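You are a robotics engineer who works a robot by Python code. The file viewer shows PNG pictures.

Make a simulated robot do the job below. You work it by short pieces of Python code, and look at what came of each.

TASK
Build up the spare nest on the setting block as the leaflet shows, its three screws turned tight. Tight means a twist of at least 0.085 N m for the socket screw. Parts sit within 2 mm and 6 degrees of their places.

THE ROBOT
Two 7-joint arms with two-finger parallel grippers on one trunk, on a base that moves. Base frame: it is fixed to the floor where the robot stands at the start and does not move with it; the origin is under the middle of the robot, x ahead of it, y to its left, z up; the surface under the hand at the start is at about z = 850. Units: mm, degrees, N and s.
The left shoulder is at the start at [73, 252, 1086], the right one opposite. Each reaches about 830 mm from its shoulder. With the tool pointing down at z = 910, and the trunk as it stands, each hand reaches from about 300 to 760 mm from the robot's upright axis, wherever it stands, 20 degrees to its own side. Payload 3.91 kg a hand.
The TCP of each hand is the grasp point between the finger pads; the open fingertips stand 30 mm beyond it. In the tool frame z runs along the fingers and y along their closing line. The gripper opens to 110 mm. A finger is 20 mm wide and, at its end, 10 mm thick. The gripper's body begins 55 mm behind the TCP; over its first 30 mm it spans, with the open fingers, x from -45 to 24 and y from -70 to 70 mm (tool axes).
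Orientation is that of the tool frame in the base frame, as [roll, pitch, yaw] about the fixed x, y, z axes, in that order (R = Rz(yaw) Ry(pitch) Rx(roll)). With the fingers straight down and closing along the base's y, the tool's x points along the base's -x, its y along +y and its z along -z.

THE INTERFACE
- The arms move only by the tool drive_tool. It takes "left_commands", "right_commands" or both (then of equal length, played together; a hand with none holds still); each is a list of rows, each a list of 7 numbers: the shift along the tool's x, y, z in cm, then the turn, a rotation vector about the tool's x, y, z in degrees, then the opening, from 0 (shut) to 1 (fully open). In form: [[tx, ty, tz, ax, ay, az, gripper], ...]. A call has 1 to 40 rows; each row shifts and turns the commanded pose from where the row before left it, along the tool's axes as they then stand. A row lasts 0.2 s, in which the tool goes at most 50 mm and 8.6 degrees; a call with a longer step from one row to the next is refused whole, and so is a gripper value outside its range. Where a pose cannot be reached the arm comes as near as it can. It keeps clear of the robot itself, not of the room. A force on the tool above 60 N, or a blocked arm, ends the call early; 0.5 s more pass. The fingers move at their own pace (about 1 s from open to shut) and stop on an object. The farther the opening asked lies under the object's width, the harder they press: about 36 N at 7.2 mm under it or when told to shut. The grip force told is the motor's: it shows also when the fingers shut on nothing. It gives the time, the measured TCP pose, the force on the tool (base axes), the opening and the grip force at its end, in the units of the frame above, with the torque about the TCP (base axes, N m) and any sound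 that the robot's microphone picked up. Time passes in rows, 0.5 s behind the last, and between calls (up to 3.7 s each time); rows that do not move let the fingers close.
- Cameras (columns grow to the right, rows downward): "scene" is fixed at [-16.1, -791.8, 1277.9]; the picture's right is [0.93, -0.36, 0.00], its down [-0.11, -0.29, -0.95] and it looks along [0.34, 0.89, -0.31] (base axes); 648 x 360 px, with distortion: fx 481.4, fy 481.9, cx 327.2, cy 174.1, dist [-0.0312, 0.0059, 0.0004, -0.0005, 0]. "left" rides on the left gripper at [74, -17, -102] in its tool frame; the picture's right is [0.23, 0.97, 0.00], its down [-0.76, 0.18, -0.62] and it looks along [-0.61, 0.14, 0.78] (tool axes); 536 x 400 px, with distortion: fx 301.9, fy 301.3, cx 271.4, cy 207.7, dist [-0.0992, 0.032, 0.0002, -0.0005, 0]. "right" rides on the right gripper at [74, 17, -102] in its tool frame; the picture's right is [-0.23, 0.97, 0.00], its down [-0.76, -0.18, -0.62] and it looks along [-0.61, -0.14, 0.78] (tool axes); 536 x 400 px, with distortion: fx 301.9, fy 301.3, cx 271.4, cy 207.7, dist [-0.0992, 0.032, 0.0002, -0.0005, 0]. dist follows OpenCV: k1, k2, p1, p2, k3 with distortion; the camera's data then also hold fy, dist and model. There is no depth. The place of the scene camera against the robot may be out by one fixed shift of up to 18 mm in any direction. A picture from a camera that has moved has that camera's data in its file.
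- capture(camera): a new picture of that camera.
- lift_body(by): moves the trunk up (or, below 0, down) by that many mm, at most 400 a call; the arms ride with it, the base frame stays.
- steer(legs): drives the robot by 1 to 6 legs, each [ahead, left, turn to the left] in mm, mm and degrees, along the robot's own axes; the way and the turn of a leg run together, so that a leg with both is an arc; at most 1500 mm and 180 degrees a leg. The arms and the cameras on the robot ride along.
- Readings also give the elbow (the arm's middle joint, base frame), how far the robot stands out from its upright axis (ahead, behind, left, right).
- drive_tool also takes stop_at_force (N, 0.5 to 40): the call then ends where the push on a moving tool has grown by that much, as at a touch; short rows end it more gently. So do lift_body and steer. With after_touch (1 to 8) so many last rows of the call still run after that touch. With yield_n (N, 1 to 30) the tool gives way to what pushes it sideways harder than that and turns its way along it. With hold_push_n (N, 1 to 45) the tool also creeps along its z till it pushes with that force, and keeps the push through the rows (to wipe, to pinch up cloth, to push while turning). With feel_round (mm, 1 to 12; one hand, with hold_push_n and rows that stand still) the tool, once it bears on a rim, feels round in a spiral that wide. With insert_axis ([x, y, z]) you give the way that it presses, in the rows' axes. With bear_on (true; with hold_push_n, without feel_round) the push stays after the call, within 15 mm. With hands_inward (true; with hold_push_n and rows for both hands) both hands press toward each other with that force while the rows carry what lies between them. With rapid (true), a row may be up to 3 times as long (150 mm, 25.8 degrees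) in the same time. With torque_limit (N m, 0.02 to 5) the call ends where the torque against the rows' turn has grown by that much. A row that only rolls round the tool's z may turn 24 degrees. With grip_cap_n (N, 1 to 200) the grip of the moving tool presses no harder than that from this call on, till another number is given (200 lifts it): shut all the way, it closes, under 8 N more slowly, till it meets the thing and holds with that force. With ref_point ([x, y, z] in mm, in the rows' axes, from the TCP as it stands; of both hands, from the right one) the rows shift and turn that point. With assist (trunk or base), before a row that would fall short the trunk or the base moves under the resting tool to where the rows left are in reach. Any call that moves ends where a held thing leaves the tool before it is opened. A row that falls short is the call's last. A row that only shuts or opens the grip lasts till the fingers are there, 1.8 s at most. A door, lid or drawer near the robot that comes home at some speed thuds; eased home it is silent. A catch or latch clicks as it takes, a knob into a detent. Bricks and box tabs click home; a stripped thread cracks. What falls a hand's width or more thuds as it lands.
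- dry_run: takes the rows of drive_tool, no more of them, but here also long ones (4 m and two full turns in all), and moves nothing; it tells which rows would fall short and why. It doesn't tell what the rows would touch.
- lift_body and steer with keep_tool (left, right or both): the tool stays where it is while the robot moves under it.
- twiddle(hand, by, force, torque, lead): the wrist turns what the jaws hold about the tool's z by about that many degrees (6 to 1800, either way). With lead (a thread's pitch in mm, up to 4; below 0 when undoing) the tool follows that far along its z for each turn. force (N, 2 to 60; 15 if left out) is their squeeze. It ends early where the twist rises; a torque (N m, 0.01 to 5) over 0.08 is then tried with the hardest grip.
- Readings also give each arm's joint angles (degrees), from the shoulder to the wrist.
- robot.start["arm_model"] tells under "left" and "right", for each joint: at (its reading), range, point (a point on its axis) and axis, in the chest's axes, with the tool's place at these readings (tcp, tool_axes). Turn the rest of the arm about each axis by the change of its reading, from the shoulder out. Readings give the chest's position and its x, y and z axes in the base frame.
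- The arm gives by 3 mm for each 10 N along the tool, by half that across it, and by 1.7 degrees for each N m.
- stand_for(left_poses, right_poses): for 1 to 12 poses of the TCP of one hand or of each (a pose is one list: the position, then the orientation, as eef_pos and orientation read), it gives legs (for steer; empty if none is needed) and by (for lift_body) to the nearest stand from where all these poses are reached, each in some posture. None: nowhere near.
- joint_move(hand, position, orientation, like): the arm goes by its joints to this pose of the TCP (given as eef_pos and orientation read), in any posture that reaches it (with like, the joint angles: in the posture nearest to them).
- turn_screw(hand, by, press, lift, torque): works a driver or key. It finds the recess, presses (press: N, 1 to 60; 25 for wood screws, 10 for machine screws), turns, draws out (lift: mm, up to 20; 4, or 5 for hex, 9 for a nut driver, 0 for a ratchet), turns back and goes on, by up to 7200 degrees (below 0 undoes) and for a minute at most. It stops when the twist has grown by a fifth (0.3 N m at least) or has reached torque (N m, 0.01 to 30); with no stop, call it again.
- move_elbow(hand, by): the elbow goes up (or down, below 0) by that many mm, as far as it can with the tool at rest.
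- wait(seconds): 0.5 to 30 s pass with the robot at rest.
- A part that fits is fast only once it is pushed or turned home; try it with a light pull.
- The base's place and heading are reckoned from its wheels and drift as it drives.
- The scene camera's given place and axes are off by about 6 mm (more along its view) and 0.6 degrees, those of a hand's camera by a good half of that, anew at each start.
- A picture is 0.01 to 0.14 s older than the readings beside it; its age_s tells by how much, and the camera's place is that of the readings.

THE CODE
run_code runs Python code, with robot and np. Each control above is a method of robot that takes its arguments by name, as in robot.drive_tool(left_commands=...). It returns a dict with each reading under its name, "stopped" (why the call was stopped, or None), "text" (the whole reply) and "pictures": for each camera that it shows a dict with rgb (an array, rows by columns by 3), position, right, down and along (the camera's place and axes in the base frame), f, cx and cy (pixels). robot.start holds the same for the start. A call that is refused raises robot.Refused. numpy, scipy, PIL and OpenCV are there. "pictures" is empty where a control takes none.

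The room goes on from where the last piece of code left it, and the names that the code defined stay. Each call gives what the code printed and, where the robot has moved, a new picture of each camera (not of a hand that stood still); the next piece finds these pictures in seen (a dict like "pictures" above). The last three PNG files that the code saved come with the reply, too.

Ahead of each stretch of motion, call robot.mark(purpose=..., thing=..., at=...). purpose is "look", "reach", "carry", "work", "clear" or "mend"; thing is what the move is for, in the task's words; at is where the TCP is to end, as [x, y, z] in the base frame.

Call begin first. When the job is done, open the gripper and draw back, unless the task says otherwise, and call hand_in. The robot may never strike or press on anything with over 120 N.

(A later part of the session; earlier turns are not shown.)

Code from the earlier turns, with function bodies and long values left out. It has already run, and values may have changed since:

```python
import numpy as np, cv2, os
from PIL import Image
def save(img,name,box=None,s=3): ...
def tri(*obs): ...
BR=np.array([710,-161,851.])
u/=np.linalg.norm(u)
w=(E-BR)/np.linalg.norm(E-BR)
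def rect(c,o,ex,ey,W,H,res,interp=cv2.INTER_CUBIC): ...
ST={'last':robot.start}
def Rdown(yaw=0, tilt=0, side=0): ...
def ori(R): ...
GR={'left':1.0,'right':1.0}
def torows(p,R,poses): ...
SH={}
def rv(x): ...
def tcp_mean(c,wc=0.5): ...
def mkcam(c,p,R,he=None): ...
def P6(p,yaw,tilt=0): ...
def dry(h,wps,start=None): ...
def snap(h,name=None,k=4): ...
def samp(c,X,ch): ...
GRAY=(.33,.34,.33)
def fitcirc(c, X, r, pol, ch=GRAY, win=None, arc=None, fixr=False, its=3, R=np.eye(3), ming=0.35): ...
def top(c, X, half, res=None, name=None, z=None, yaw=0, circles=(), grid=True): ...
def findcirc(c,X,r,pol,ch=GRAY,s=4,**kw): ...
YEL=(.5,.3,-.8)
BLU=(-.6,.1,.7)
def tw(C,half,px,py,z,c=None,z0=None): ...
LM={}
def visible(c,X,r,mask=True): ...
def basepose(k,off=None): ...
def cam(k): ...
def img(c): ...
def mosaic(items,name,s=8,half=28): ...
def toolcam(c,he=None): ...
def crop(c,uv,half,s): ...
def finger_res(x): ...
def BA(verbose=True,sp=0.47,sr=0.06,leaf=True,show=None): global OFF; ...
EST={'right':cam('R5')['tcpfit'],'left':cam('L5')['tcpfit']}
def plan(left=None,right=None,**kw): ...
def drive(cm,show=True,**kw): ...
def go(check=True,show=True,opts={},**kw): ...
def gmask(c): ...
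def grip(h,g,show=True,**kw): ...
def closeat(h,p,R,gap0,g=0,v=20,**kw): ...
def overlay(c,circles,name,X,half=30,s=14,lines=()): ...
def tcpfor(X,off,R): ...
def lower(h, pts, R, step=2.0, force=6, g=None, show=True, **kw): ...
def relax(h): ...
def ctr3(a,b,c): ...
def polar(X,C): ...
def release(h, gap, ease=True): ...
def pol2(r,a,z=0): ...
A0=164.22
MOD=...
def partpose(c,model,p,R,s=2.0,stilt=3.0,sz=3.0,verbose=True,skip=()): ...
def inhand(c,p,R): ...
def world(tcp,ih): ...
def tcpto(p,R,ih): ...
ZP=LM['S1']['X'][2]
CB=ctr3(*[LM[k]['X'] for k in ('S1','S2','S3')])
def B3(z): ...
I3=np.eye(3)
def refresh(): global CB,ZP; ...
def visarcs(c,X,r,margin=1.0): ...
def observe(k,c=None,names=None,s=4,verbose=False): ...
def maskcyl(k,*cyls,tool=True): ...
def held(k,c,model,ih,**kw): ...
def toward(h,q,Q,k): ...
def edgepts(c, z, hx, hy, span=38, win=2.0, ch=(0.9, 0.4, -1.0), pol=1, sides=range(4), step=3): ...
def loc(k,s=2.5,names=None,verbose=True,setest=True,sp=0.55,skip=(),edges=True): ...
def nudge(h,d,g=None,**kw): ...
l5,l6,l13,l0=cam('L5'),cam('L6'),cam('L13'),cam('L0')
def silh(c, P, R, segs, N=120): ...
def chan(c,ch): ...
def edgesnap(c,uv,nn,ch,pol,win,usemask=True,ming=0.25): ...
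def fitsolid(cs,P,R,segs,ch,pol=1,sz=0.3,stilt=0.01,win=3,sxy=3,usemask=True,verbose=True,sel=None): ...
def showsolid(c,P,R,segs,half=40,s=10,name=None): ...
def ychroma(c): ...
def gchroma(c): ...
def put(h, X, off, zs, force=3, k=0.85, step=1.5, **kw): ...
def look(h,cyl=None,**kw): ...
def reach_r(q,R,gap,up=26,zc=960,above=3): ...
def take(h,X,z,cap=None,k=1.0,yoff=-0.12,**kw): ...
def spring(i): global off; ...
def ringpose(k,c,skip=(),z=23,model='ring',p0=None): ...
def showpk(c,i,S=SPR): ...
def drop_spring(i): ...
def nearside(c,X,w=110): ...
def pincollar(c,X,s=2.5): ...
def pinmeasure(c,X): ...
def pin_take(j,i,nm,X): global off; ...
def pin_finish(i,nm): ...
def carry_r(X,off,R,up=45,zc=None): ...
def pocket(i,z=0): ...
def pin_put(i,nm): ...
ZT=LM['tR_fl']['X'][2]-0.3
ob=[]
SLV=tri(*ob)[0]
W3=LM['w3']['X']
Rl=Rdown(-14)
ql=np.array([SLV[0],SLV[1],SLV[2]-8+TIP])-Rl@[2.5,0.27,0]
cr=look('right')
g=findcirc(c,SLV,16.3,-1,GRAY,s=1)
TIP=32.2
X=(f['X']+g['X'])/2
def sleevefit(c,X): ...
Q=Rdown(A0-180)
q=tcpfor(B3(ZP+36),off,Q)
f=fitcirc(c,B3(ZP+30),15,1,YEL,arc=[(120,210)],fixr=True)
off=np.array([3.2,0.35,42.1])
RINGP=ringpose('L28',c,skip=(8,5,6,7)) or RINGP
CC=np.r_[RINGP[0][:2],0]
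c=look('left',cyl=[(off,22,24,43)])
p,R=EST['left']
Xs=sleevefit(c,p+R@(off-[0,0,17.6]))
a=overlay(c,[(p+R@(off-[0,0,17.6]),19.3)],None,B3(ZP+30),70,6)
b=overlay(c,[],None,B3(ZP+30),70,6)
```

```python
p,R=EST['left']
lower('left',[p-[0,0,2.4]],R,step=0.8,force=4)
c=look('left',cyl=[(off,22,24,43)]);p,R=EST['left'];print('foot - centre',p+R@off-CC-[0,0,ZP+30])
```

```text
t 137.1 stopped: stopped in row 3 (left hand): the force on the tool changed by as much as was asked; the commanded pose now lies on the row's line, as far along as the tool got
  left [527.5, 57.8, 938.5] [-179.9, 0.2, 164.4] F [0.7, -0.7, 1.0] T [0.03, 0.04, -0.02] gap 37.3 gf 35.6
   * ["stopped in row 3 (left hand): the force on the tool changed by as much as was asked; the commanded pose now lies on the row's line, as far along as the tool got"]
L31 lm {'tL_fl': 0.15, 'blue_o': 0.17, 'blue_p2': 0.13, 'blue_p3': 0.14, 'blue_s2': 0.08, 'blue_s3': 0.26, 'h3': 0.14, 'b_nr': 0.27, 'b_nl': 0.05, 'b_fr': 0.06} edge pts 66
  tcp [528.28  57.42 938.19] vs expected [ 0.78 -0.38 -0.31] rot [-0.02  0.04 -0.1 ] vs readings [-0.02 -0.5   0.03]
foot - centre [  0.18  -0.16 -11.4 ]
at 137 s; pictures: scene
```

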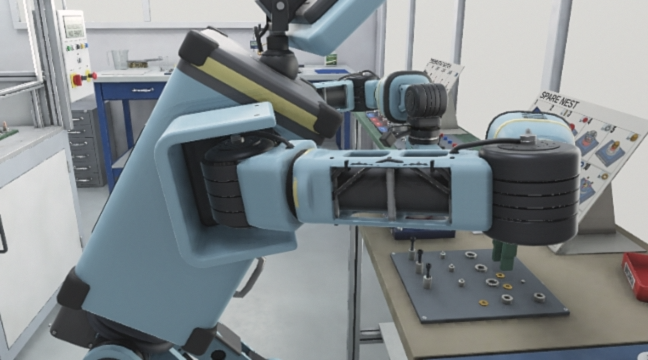

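```python
p,R=EST['left']
robot.mark(purpose='clear',thing='steel sleeve',at=list(p+[0,0,30]))
release('left',46)
c=look('left',verbose=False);RINGP=ringpose(c['name'],c,skip=(8,5,6,7)) or RINGP
f=fitcirc(c,B3(ZP+36.4),16.3,-1,GRAY,win=1.2);print(f['X'][:2]-CB,f['r'],f['inl']);KS=c['name']
CBL=LM['blue_o']['X'].copy();YB=8
robot.mark(purpose='reach',thing='blue cover',at=list(CBL+[0,0,26]))
go(left=[(p+[0,0,28],None,None),(p+[25,30,30],Rdown(-12),60/110),(CBL+[-8,-10,70],Rdown(YB),98/110),(CBL+[0,0,48],Rdown(YB),98/110)],blend=13)
c=look('left');pB,RB=partpose(c,MOD['blue'],CBL,rv([0,0,34.9]),stilt=0.2,sz=0.2)
a=rect(SH['R2'],BR+u*165+w*187,-u,-w,84,92,0.11)
b=overlay(c,[(pB-[0,0,7],41)],None,pB,76,5.5);Image.fromarray(np.hstack([a[:836],b[:836]])).save('a.png')
l4=cam('L4');l13=cam('L13');Image.fromarray(np.hstack([overlay(cc,[(pB-[0,0,7],41)],None,pB,60,7) for cc in (cam('L24'),l13)])).save('b.png')
```

```text
part [525.16  58.74 900.52] rot [0.01 0.   0.37] res {0: 0.01, 3: 0.01}
   ring off centre [0.01 0.09] top over plate 23.04
[ 0.11 -0.25] 16.243029553243566 0.44
t 139.9 stopped: None
  left [662.9, 234.8, 921.8] [-179.9, 0.0, -171.9] F [-0.3, 0.1, 0.1] T [-0.03, 0.02, 0.01] gap 98.3 gf 0.1
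L33 lm {'blue_o': 0.28, 'blue_p1': 0.02, 'blue_p2': 0.13, 'blue_p3': 0.1, 'blue_s1': 0.02, 'blue_s2': 0.12, 'blue_s3': 0.19} edge pts 0
  tcp [663.27 233.23 921.98] vs expected [ 0.41  0.36 -0.18] rot [-0.04  0.03 -0.01] vs readings [ 0.62 -1.07  0.12]
  part [662.61 232.78 874.36] rot [ 0.22 -0.14 34.98] res {0: 0.06, 1: 0.04, 2: 0.1, 3: 0.09, 4: 0.02, 5: 0.06, 6: 0.07}
Traceback (most recent call last):
  File "code88", line 12, in <module>
    b=overlay(c,[(pB-[0,0,7],41)],None,pB,76,5.5);Image.fromarray(np.hstack([a[:836],b[:836]])).save('a.png')
  File "code30", line 9, in overlay
    uv=fproj(c,np.array(X,float));im=crop(c,uv,half,s)
                                     ~~~~^^^^^^^^^^^^^
  File "code24", line 6, in crop
    return cv2.warpAffine(I.astype(np.uint8),M,(2*half*s,2*half*s),flags=cv2.INTER_CUBIC)
           ~~~~~~~~~~~~~~^^^^^^^^^^^^^^^^^^^^^^^^^^^^^^^^^^^^^^^^^^^^^^^^^^^^^^^^^^^^^^^^
cv2.error: OpenCV(4.12.0) :-1: error: (-5:Bad argument) in function 'warpAffine'
> Overload resolution failed:
>  - Can't parse 'dsize'. Sequence item with index 0 has a wrong type
>  - Can't parse 'dsize'. Sequence item with index 0 has a wrong type
at 140 s; pictures: scene, left
```

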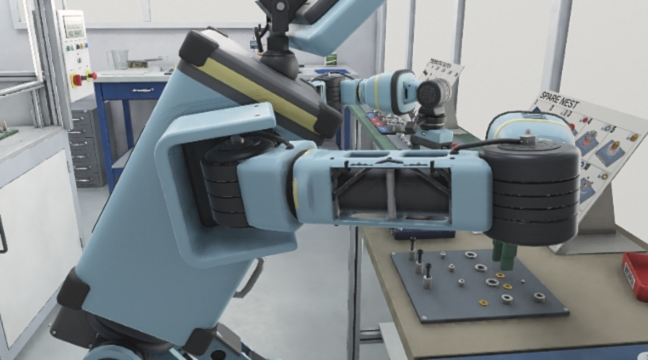

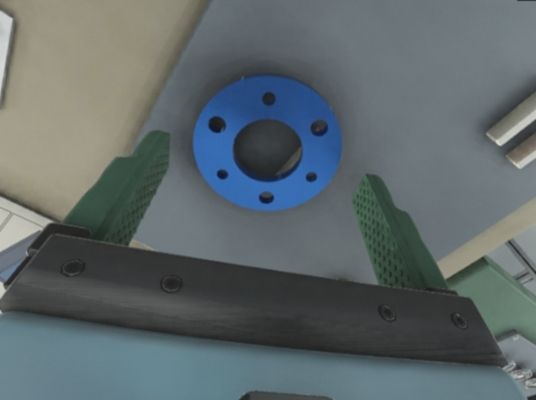

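```python
a=rect(SH['R2'],BR+u*165+w*187,-u,-w,84,92,0.105)
b=overlay(c,[(pB-[0,0,7],41)],None,pB,84,5);Image.fromarray(np.hstack([a[:840],b[:840]])).save('a.png')
Image.fromarray(np.hstack([overlay(cc,[(pB-[0,0,7],41)],None,pB,60,7) for cc in (cam('L24'),cam('L13'))])).save('b.png')
mosaic([(cam(KS),B3(ZP+30))],'c.png',6,85)
```

```text
at 140 s; pictures: a.png, b.png, c.png
```

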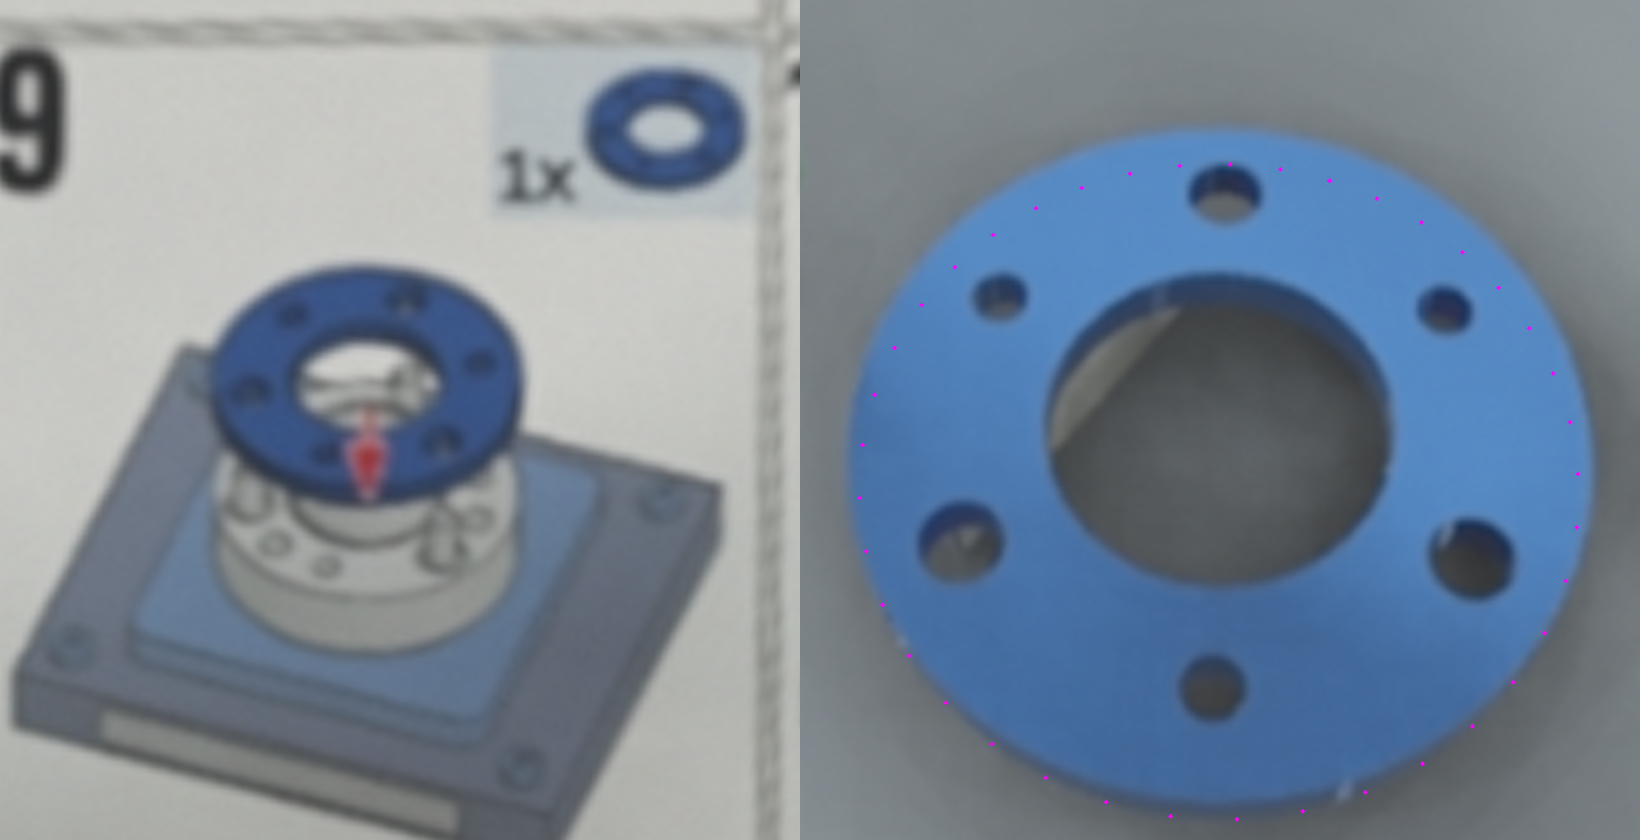

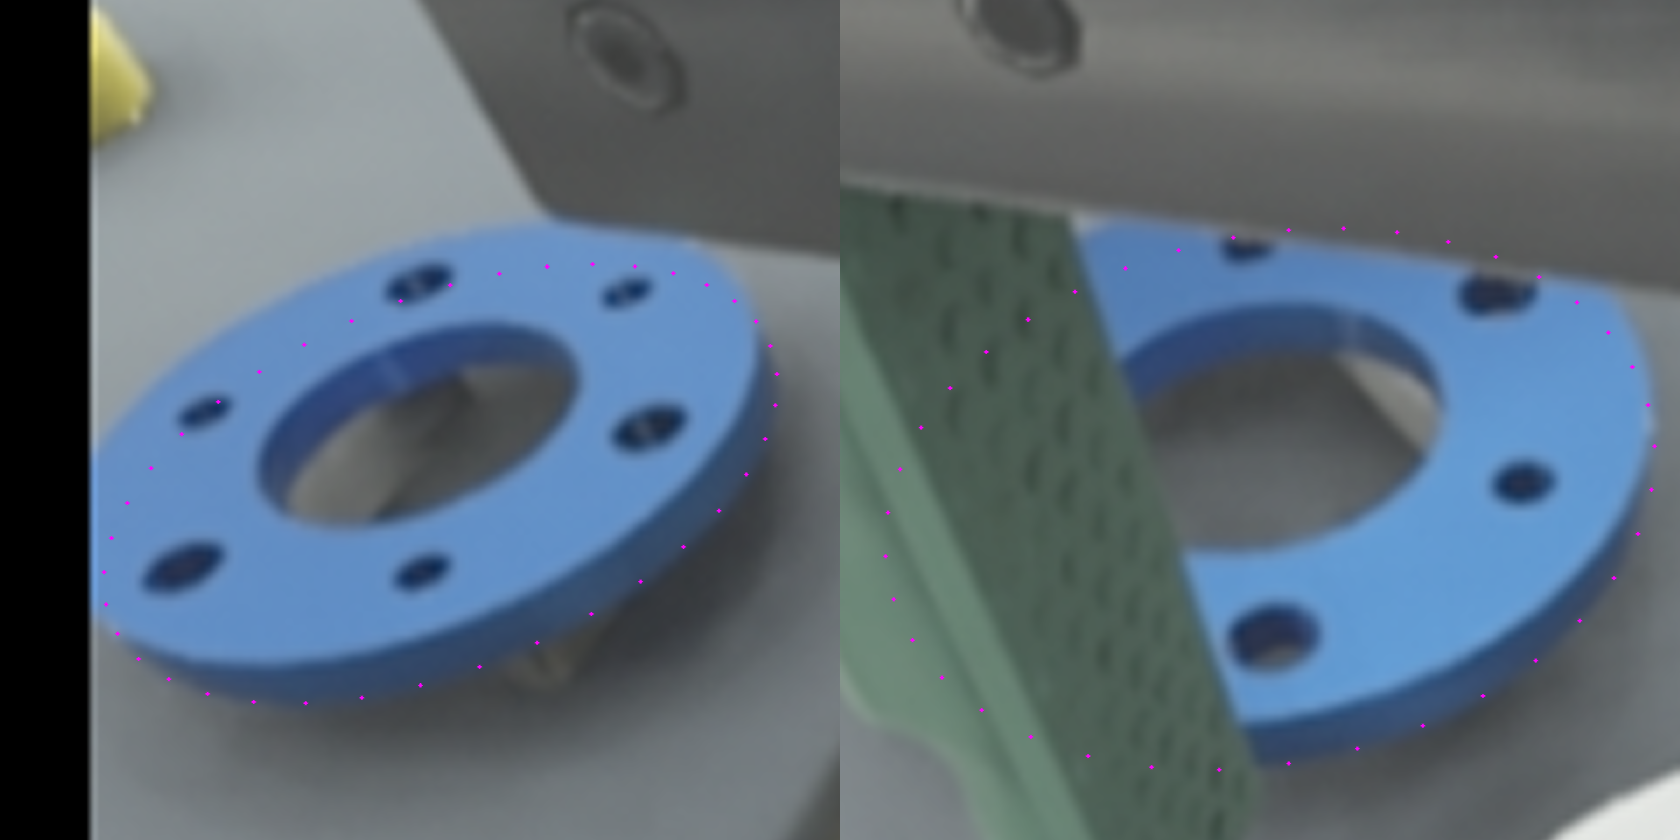

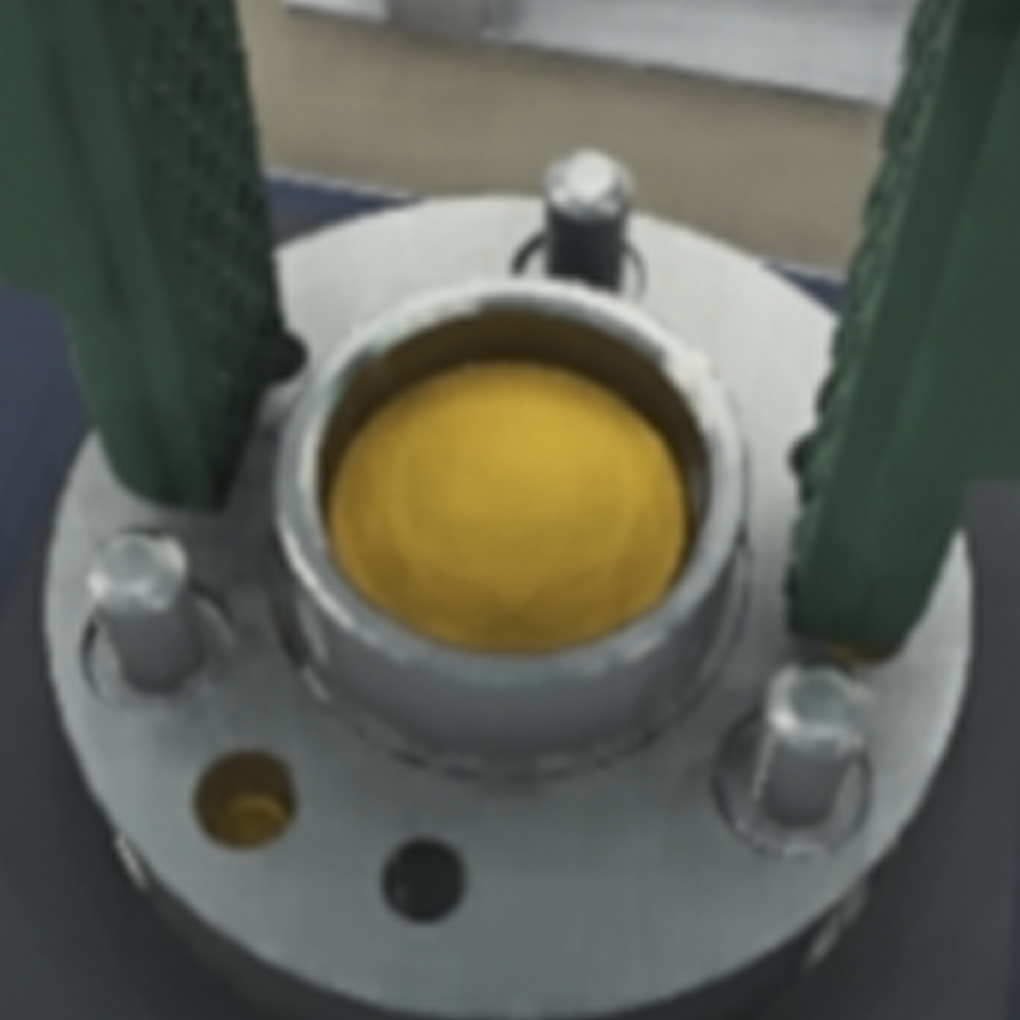

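```python
f=fitcirc(c,pB,19.7,-1,BLU);print('bore r',f['r'])
MOD['blue'].append((np.zeros(3),round(f['r'],2),-1,BLU))
p,R=EST['left'];q=np.array([pB[0],pB[1],pB[2]-6+TIP])-R@[0.3,0.25,0]*[1,1,0]
closeat('left',q,R,94)
assert 78<ST['last']['left_finger_gap']<83
for k in LM:
    if k.startswith('blue_'): LM[k]['gone']=True
c=look('left');pw,Rw_=partpose(c,MOD['blue'],pB,RB,stilt=1,sz=0.5);IH=inhand(c,pw,Rw_);print(IH[0],ori(IH[1]))
RT=rv([0,0,0.2])
p=EST['left'][0];q,Q=tcpto(B3(ZP+37.5+6+7),RT,IH)
robot.mark(purpose='carry',thing='blue cover',at=list(q-[0,0,20]))
go(left=[(p+[0,0,40],None,None),(p+[-22,-28,72],rv([0,0,-5])@EST['left'][1],None),(q+[5,6,18],Q,None),(q,Q,None)],blend=12)
c=look('left',cyl=[(IH[0],42,25,55)])
pw,Rw_=held(c['name'],c,MOD['blue'],IH,stilt=1,sz=0.3);save(c,'a.png',(60,0,460,280),4)
```

```text
bore r 19.63573820749315
t 141.8 stopped: None
  left [663.7, 233.0, 901.5] [180.0, 0.0, -171.9] F [-0.5, 0.8, -0.4] T [-0.02, 0.0, 0.01] gap 80.6 gf 35.3
  tcp [663.5  233.26 900.44] vs expected [ 0.56  0.69 -0.12] rot [ 0.09 -0.04  0.02] vs readings [0. 0. 0.]
  part [663.12 233.41 873.94] rot [ 0.26 -0.02 35.01] res {0: 0.05, 1: 0.02, 2: 0.05, 3: 0.05, 4: 0.03, 5: 0.02, 6: 0.12, 7: 0.03}
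[ 0.37  0.18 26.5 ] [-179.8     0.05  153.  ]
t 144.0 stopped: None
  left [524.7, 57.9, 954.6] [-179.9, -0.1, 153.2] F [-0.7, -0.2, -0.4] T [-0.05, -0.01, 0.01] gap 80.6 gf 36.1
L35 lm {'h2': 0.48, 'h3': 0.12, 'peg3': 0.07, 'tL_nr': 0.08, 'b_nr': 0.04, 'b_nl': 0.11} edge pts 48
  tcp [523.82  57.63 954.63] vs expected [-1.6  -0.79  0.15] rot [ 0.17  0.11 -0.08] vs readings [-0.11  0.05 -0.12]
  part [523.5   57.94 928.18] rot [0.18 0.11 0.13] res {0: 0.08, 1: 0.06, 2: 0.03, 3: 0.04, 4: 0.04, 5: 0.03, 6: 0.12, 7: 0.15}
  off centre [-1.65 -0.71] top over plate 50.70 in hand [ 0.37  0.18 26.45]
at 144 s; pictures: scene, left, a.png
```

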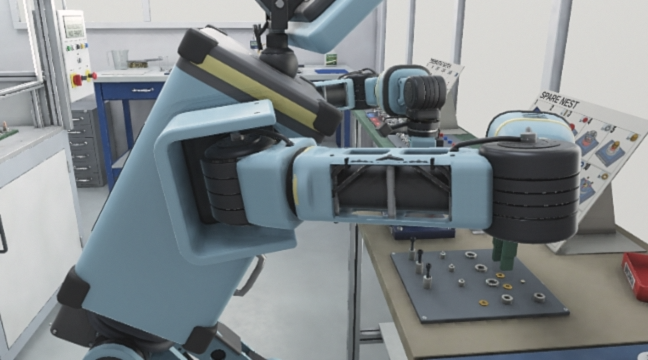

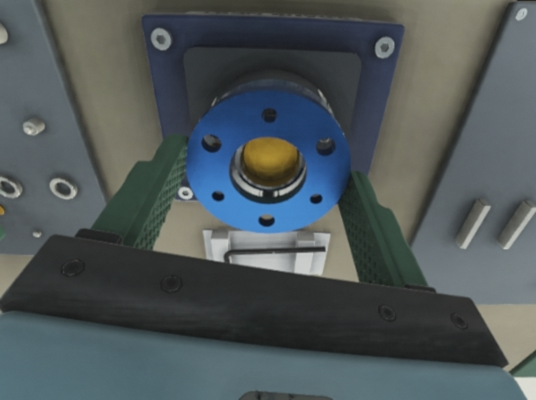

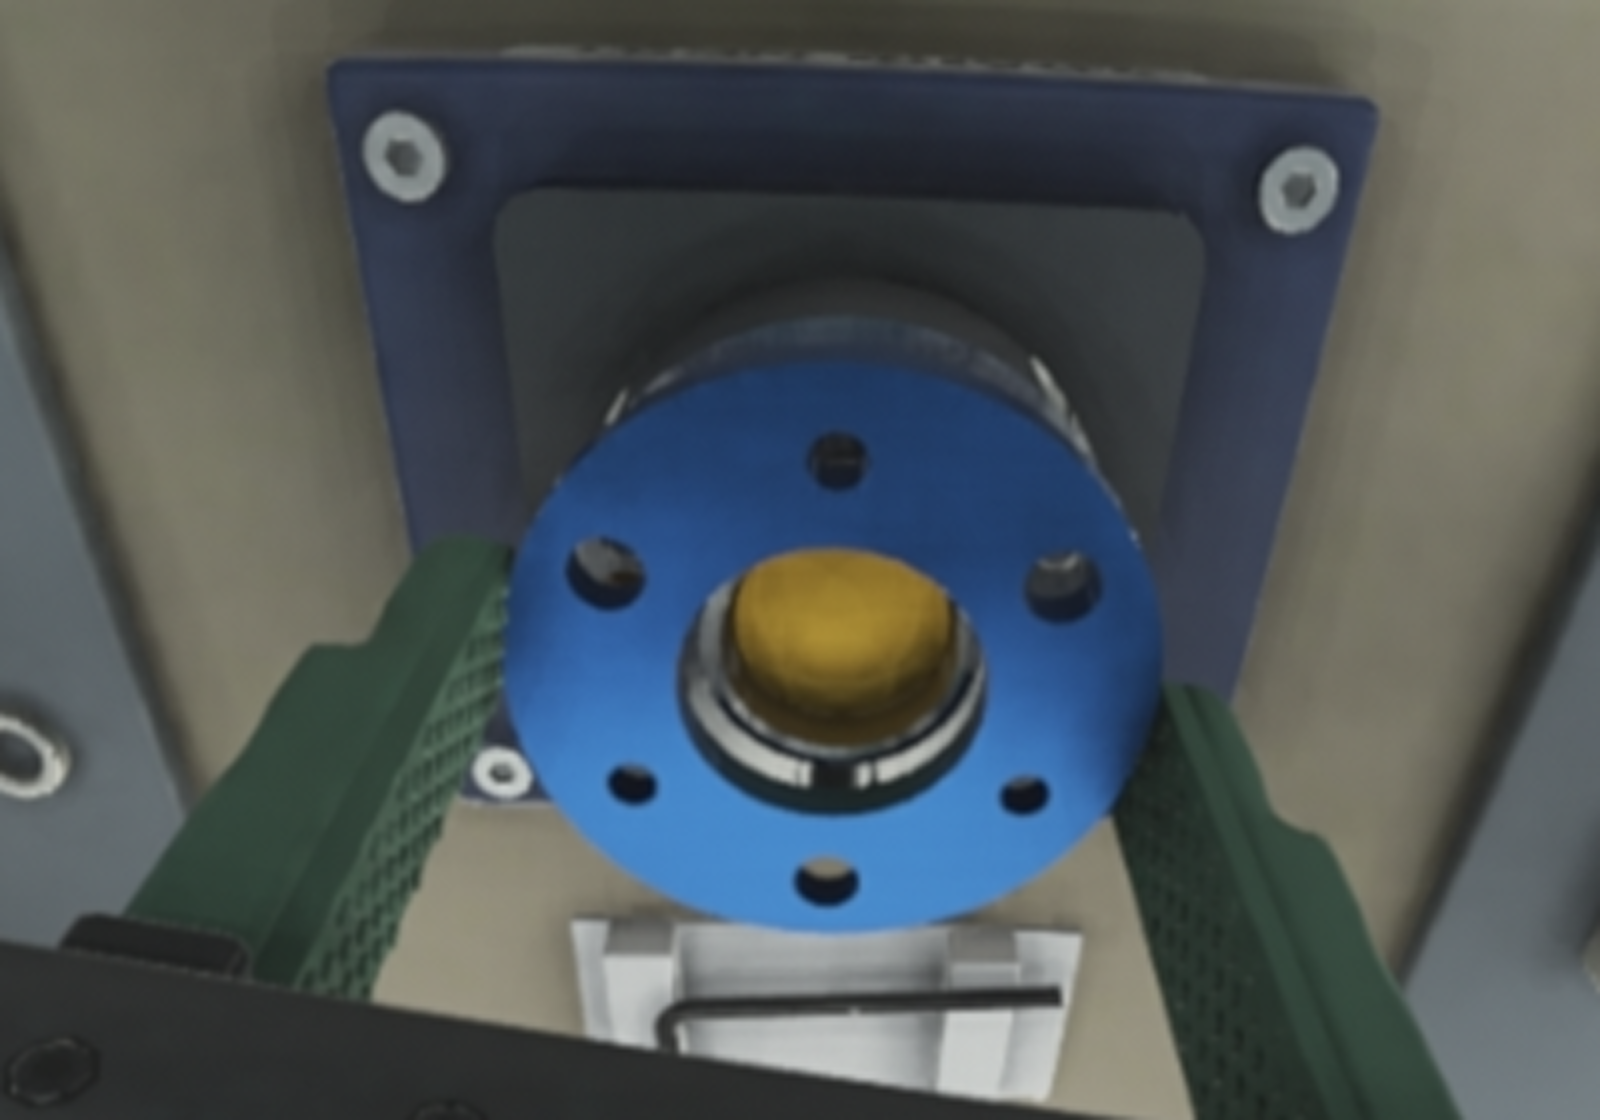

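```python
CC=np.r_[CB+[0.05,0.03],0];off=IH[0].copy()
put('left',CC+[0,0,ZP+44.5],off,[1.8],step=2,k=0.9)
c=look('left',cyl=[(IH[0],42,25,55)]);pw,Rw_=held(c['name'],c,MOD['blue'],IH,stilt=1,sz=0.3)
r=put('left',CC+[0,0,ZP+44.5],off,[0.3,-16],k=0.55,force=5)
c=look('left',cyl=[(IH[0],42,25,50)]);pw,Rw_=held(c['name'],c,MOD['blue'],IH,stilt=1.5,sz=0.5,skip=(3,4,5,7));save(c,'a.png',(60,0,460,280),4)
```

```text
t 145.0 stopped: None
  left [525.8, 56.8, 951.9] [-179.9, 0.0, 153.3] F [-0.6, -0.3, -0.4] T [0.0, 0.03, 0.0] gap 80.6 gf 35.8
L36 lm {'h3': 0.06, 'peg3': 0.06, 'tL_nr': 0.11, 'b_nr': 0.05, 'b_nl': 0.07, 'b_fr': 0.06} edge pts 48
  tcp [525.93  57.89 950.41] vs expected [ 0.58 -0.41  0.13] rot [-0.07 -0.12  0.09] vs readings [ 0.25 -0.31 -0.54]
  part [525.65  58.16 923.96] rot [ 0.11 -0.01  0.23] res {0: 0.07, 1: 0.07, 2: 0.04, 3: 0.03, 4: 0.03, 5: 0.04, 6: 0.1, 7: 0.14}
  off centre [ 0.5  -0.49] top over plate 46.48 in hand [ 0.37  0.17 26.45]
t 147.8 stopped: None
  left [525.6, 58.7, 934.7] [-179.8, 0.0, 153.3] F [-0.5, 0.6, 2.6] T [-0.05, -0.01, 0.0] gap 80.6 gf 35.6
L37 lm {'h3': 0.08, 'peg3': 0.61, 'b_nr': 0.03, 'b_nl': 0.12, 'b_fr': 0.05} edge pts 44
  tcp [525.87  58.32 933.83] vs expected [0.19 0.15 1.34] rot [-0.06  0.04 -0.01] vs readings [ 0.28  0.18 -0.39]
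  part [525.55  58.56 907.4 ] rot [0.12 0.03 0.25] res {0: 0.04, 1: 0.03, 2: 0.03, 6: 0.13}
  off centre [ 0.41 -0.09] top over plate 29.91 in hand [ 0.39  0.16 26.43]
at 148 s; pictures: scene, left, a.png
```

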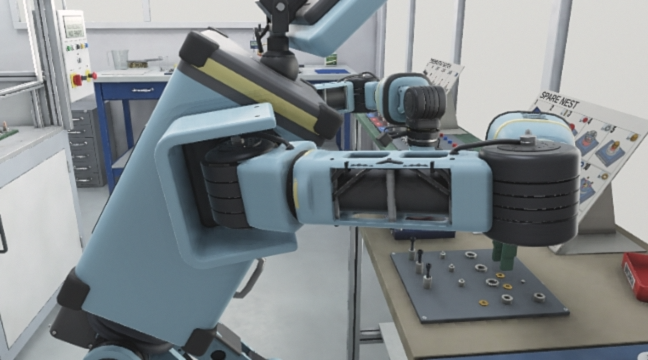

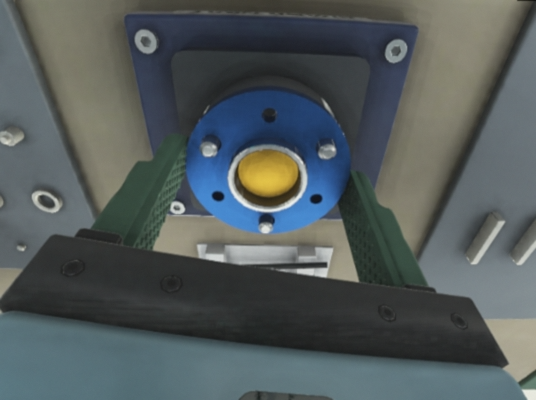

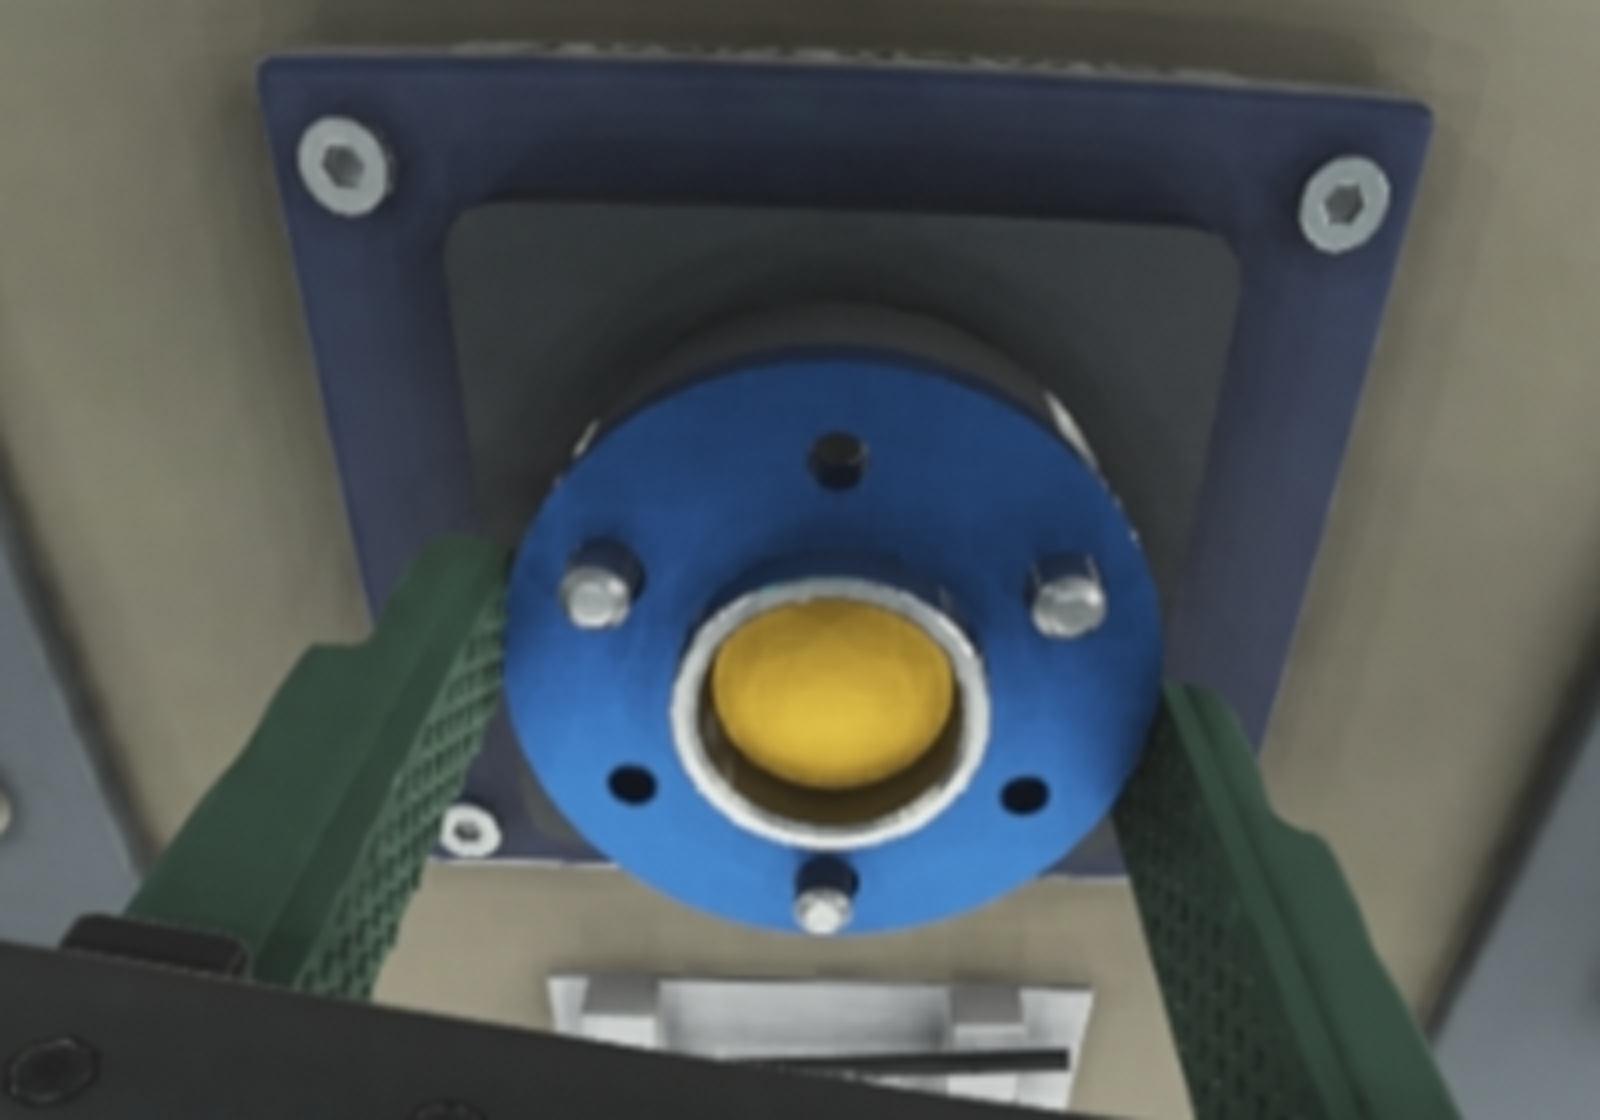

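```python
p,R=EST['left'];d=np.array([-0.4,0.12,0.8])
robot.mark(purpose='clear',thing='blue cover',at=list(p+[0,0,35]))
drive({'left_commands':torows(p,R,[(p+d,R,0),(p+d,R,0),(p+d,R,0),(p+d,R,94/110)])})
c=look('left',cyl=[(IH[0],42,25,50)]);COVP=ringpose(c['name'],c,skip=(3,4,5,7),z=30,model='blue')
ims=[top(cam(k),(640,35,870),70,yaw=A0-180,res=0.24) for k in ('R0','R21','L35','R26','R29','R50')]
Image.fromarray(np.vstack([np.hstack(ims[:3]),np.hstack(ims[3:])])).save('a.png')
```

```text
t 148.9 stopped: None
  left [525.6, 58.5, 934.2] [-179.8, 0.0, 153.3] F [-0.6, -0.8, -0.4] T [-0.02, -0.04, -0.03] gap 93.9 gf 0.0
L38 lm {'h3': 0.08, 'peg3': 0.2, 'b_nr': 0.08, 'b_nl': 0.16, 'b_fr': 0.12} edge pts 41
  tcp [524.96  58.53 932.86] vs expected [-0.5   0.09 -1.77] rot [-0.01 -0.01  0.  ] vs readings [-1.12  0.09 -0.62]
  part [524.72  58.77 907.43] rot [-0.    0.09  0.25] res {0: 0.02, 1: 0.03, 2: 0.04, 6: 0.11}
   blue off centre [-0.42  0.12] top over plate 29.95
at 149 s; pictures: scene, left, a.png
```

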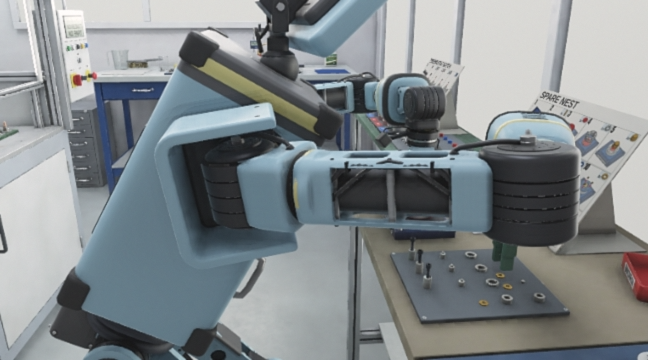

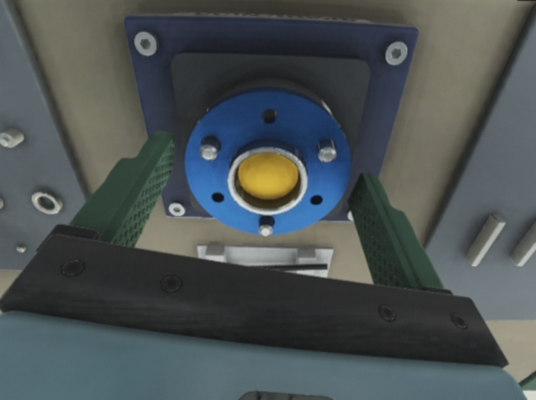

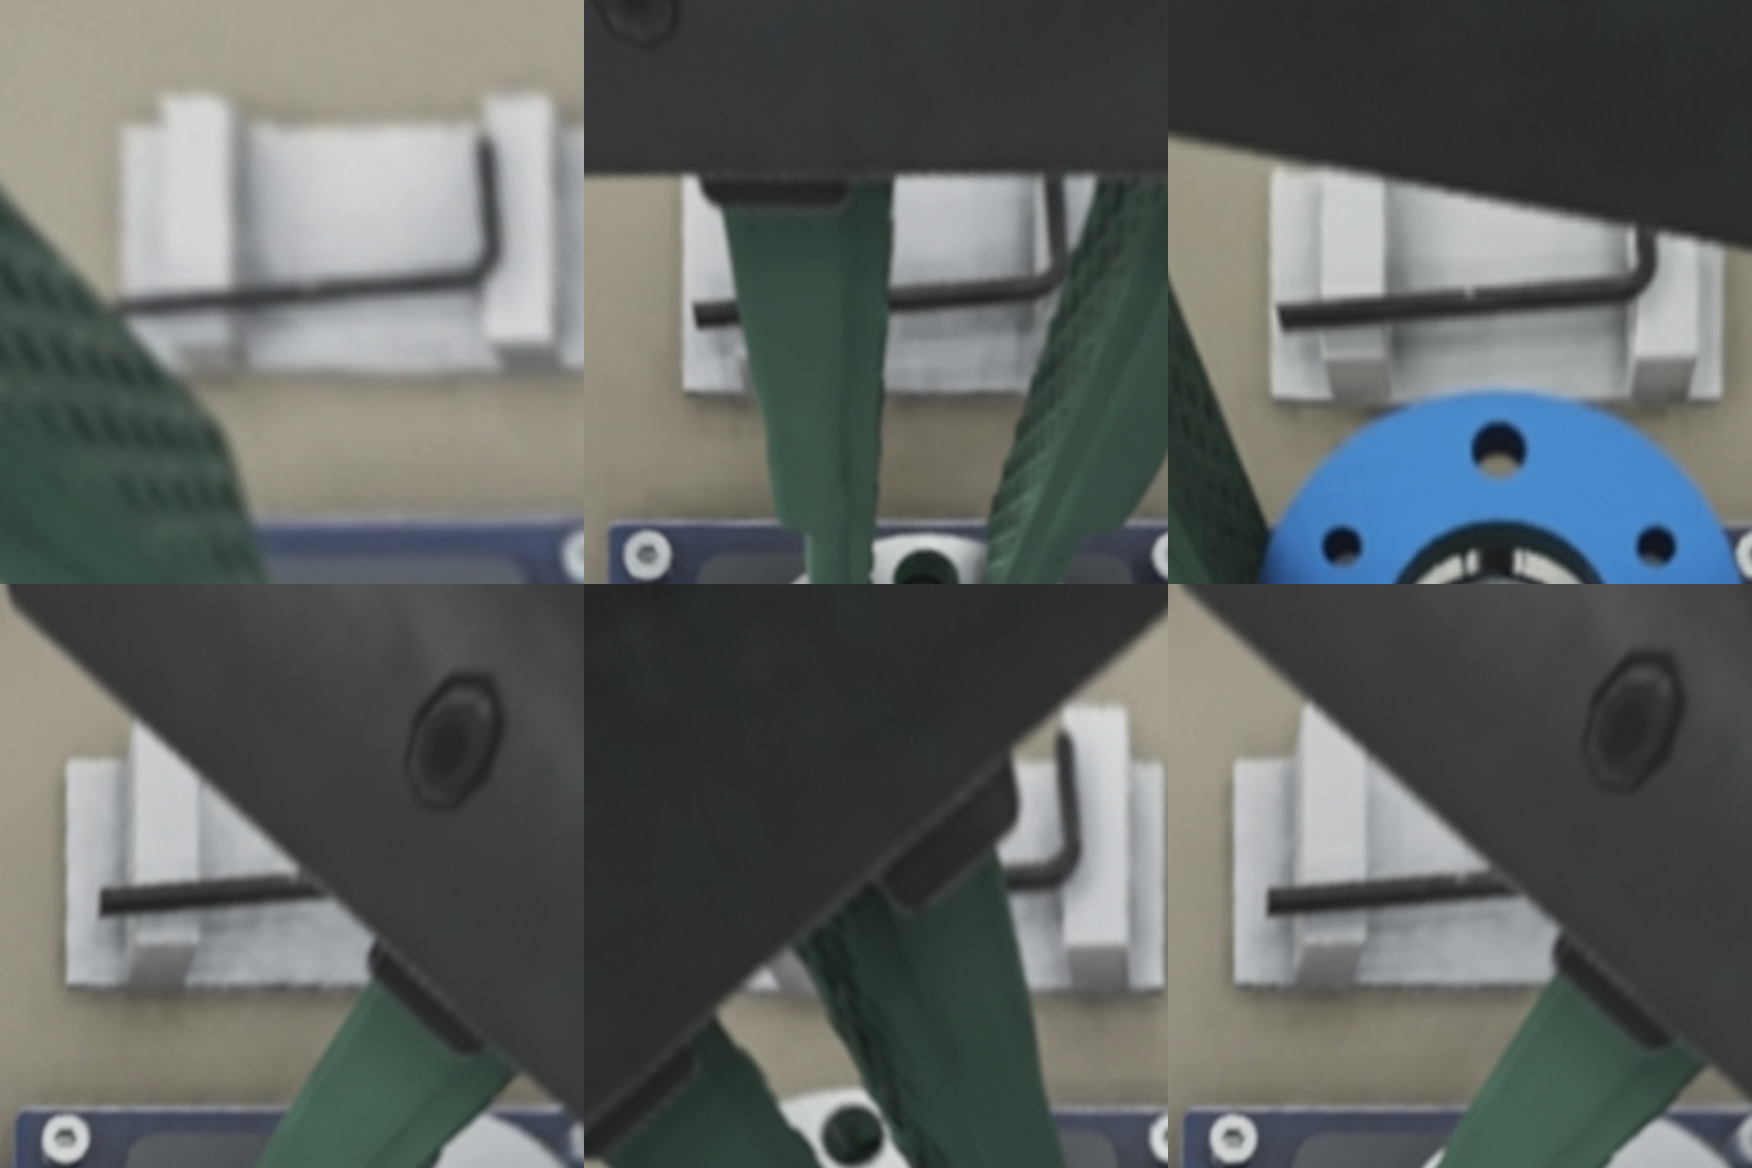

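```python
p,R=EST['left']
cr=cam('R51');f=fitcirc(cr,LM['w3']['X'],6.9,1,YEL);W3=f['X'];print(f['X'],f['r'])
Rk=EST['right'][1];WOFF=np.array([-4.0,-0.1,0])
# near screw hole: the sleeve lies ahead, so the washer is held 4 mm ahead of the tool axis
qr=np.array([W3[0],W3[1],ZT+32.1+3])-Rk@WOFF*[1,1,0]
robot.mark(purpose='reach',thing='first washer',at=list(qr-[0,0,3]))
go(left=[(p+[0,0,30],None,None),(p+[25,30,32],Rdown(-36),0.7),((680,215,960),Rdown(-100),26/110)],right=[(qr,Rk,22/110)],blend=13)
cr=look('right');cl=look('left');print(inhand(cr,W3,I3)[0])
for k in ('R45','R39'):
    c=cam(k);mosaic([(c,(398.5,-186,880)),(c,(412.5,-137.5,880))],k+'.png',10,42)
```

```text
[ 540.51 -200.86  857.31] 6.806130333701972
t 152.2 stopped: None
  left [681.8, 216.2, 960.6] [-179.8, 0.2, 79.6] F [0.9, 0.0, -0.3] T [0.01, -0.02, 0.0] gap 25.8 gf 0.0
  right [537.1, -198.6, 890.8] [-180.0, 0.1, 163.6] F [-0.2, -0.4, -0.2] T [-0.02, 0.02, 0.02] gap 22.3 gf 0.0
R52 lm {'w1': 0.07, 'w2': 0.24, 'w3': 0.12, 'h1': 0.15, 'h2': 0.42, 'h3': 0.04, 'tR_fl': 0.17, 'tR_fr': 0.24} edge pts 0
  tcp [ 537.09 -199.13  891.04] vs expected [ 0.4   0.52 -0.02] rot [-0.04  0.   -0.1 ] vs readings [ 0.01 -0.28  0.64]
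L39 lm {'tL_fr': 0.36, 'tL_nr': 0.07, 'b_nl': 0.15, 'b_fl': 0.02} edge pts 0
  tcp [682.5  215.96 960.54] vs expected [2.5  0.96 0.54] rot [-0.14  0.19 -0.32] vs readings [ 0.92 -0.31  0.01]
[-3.76 -0.64 33.73]
at 152 s; pictures: scene, right, left, R45.png, R39.png
```

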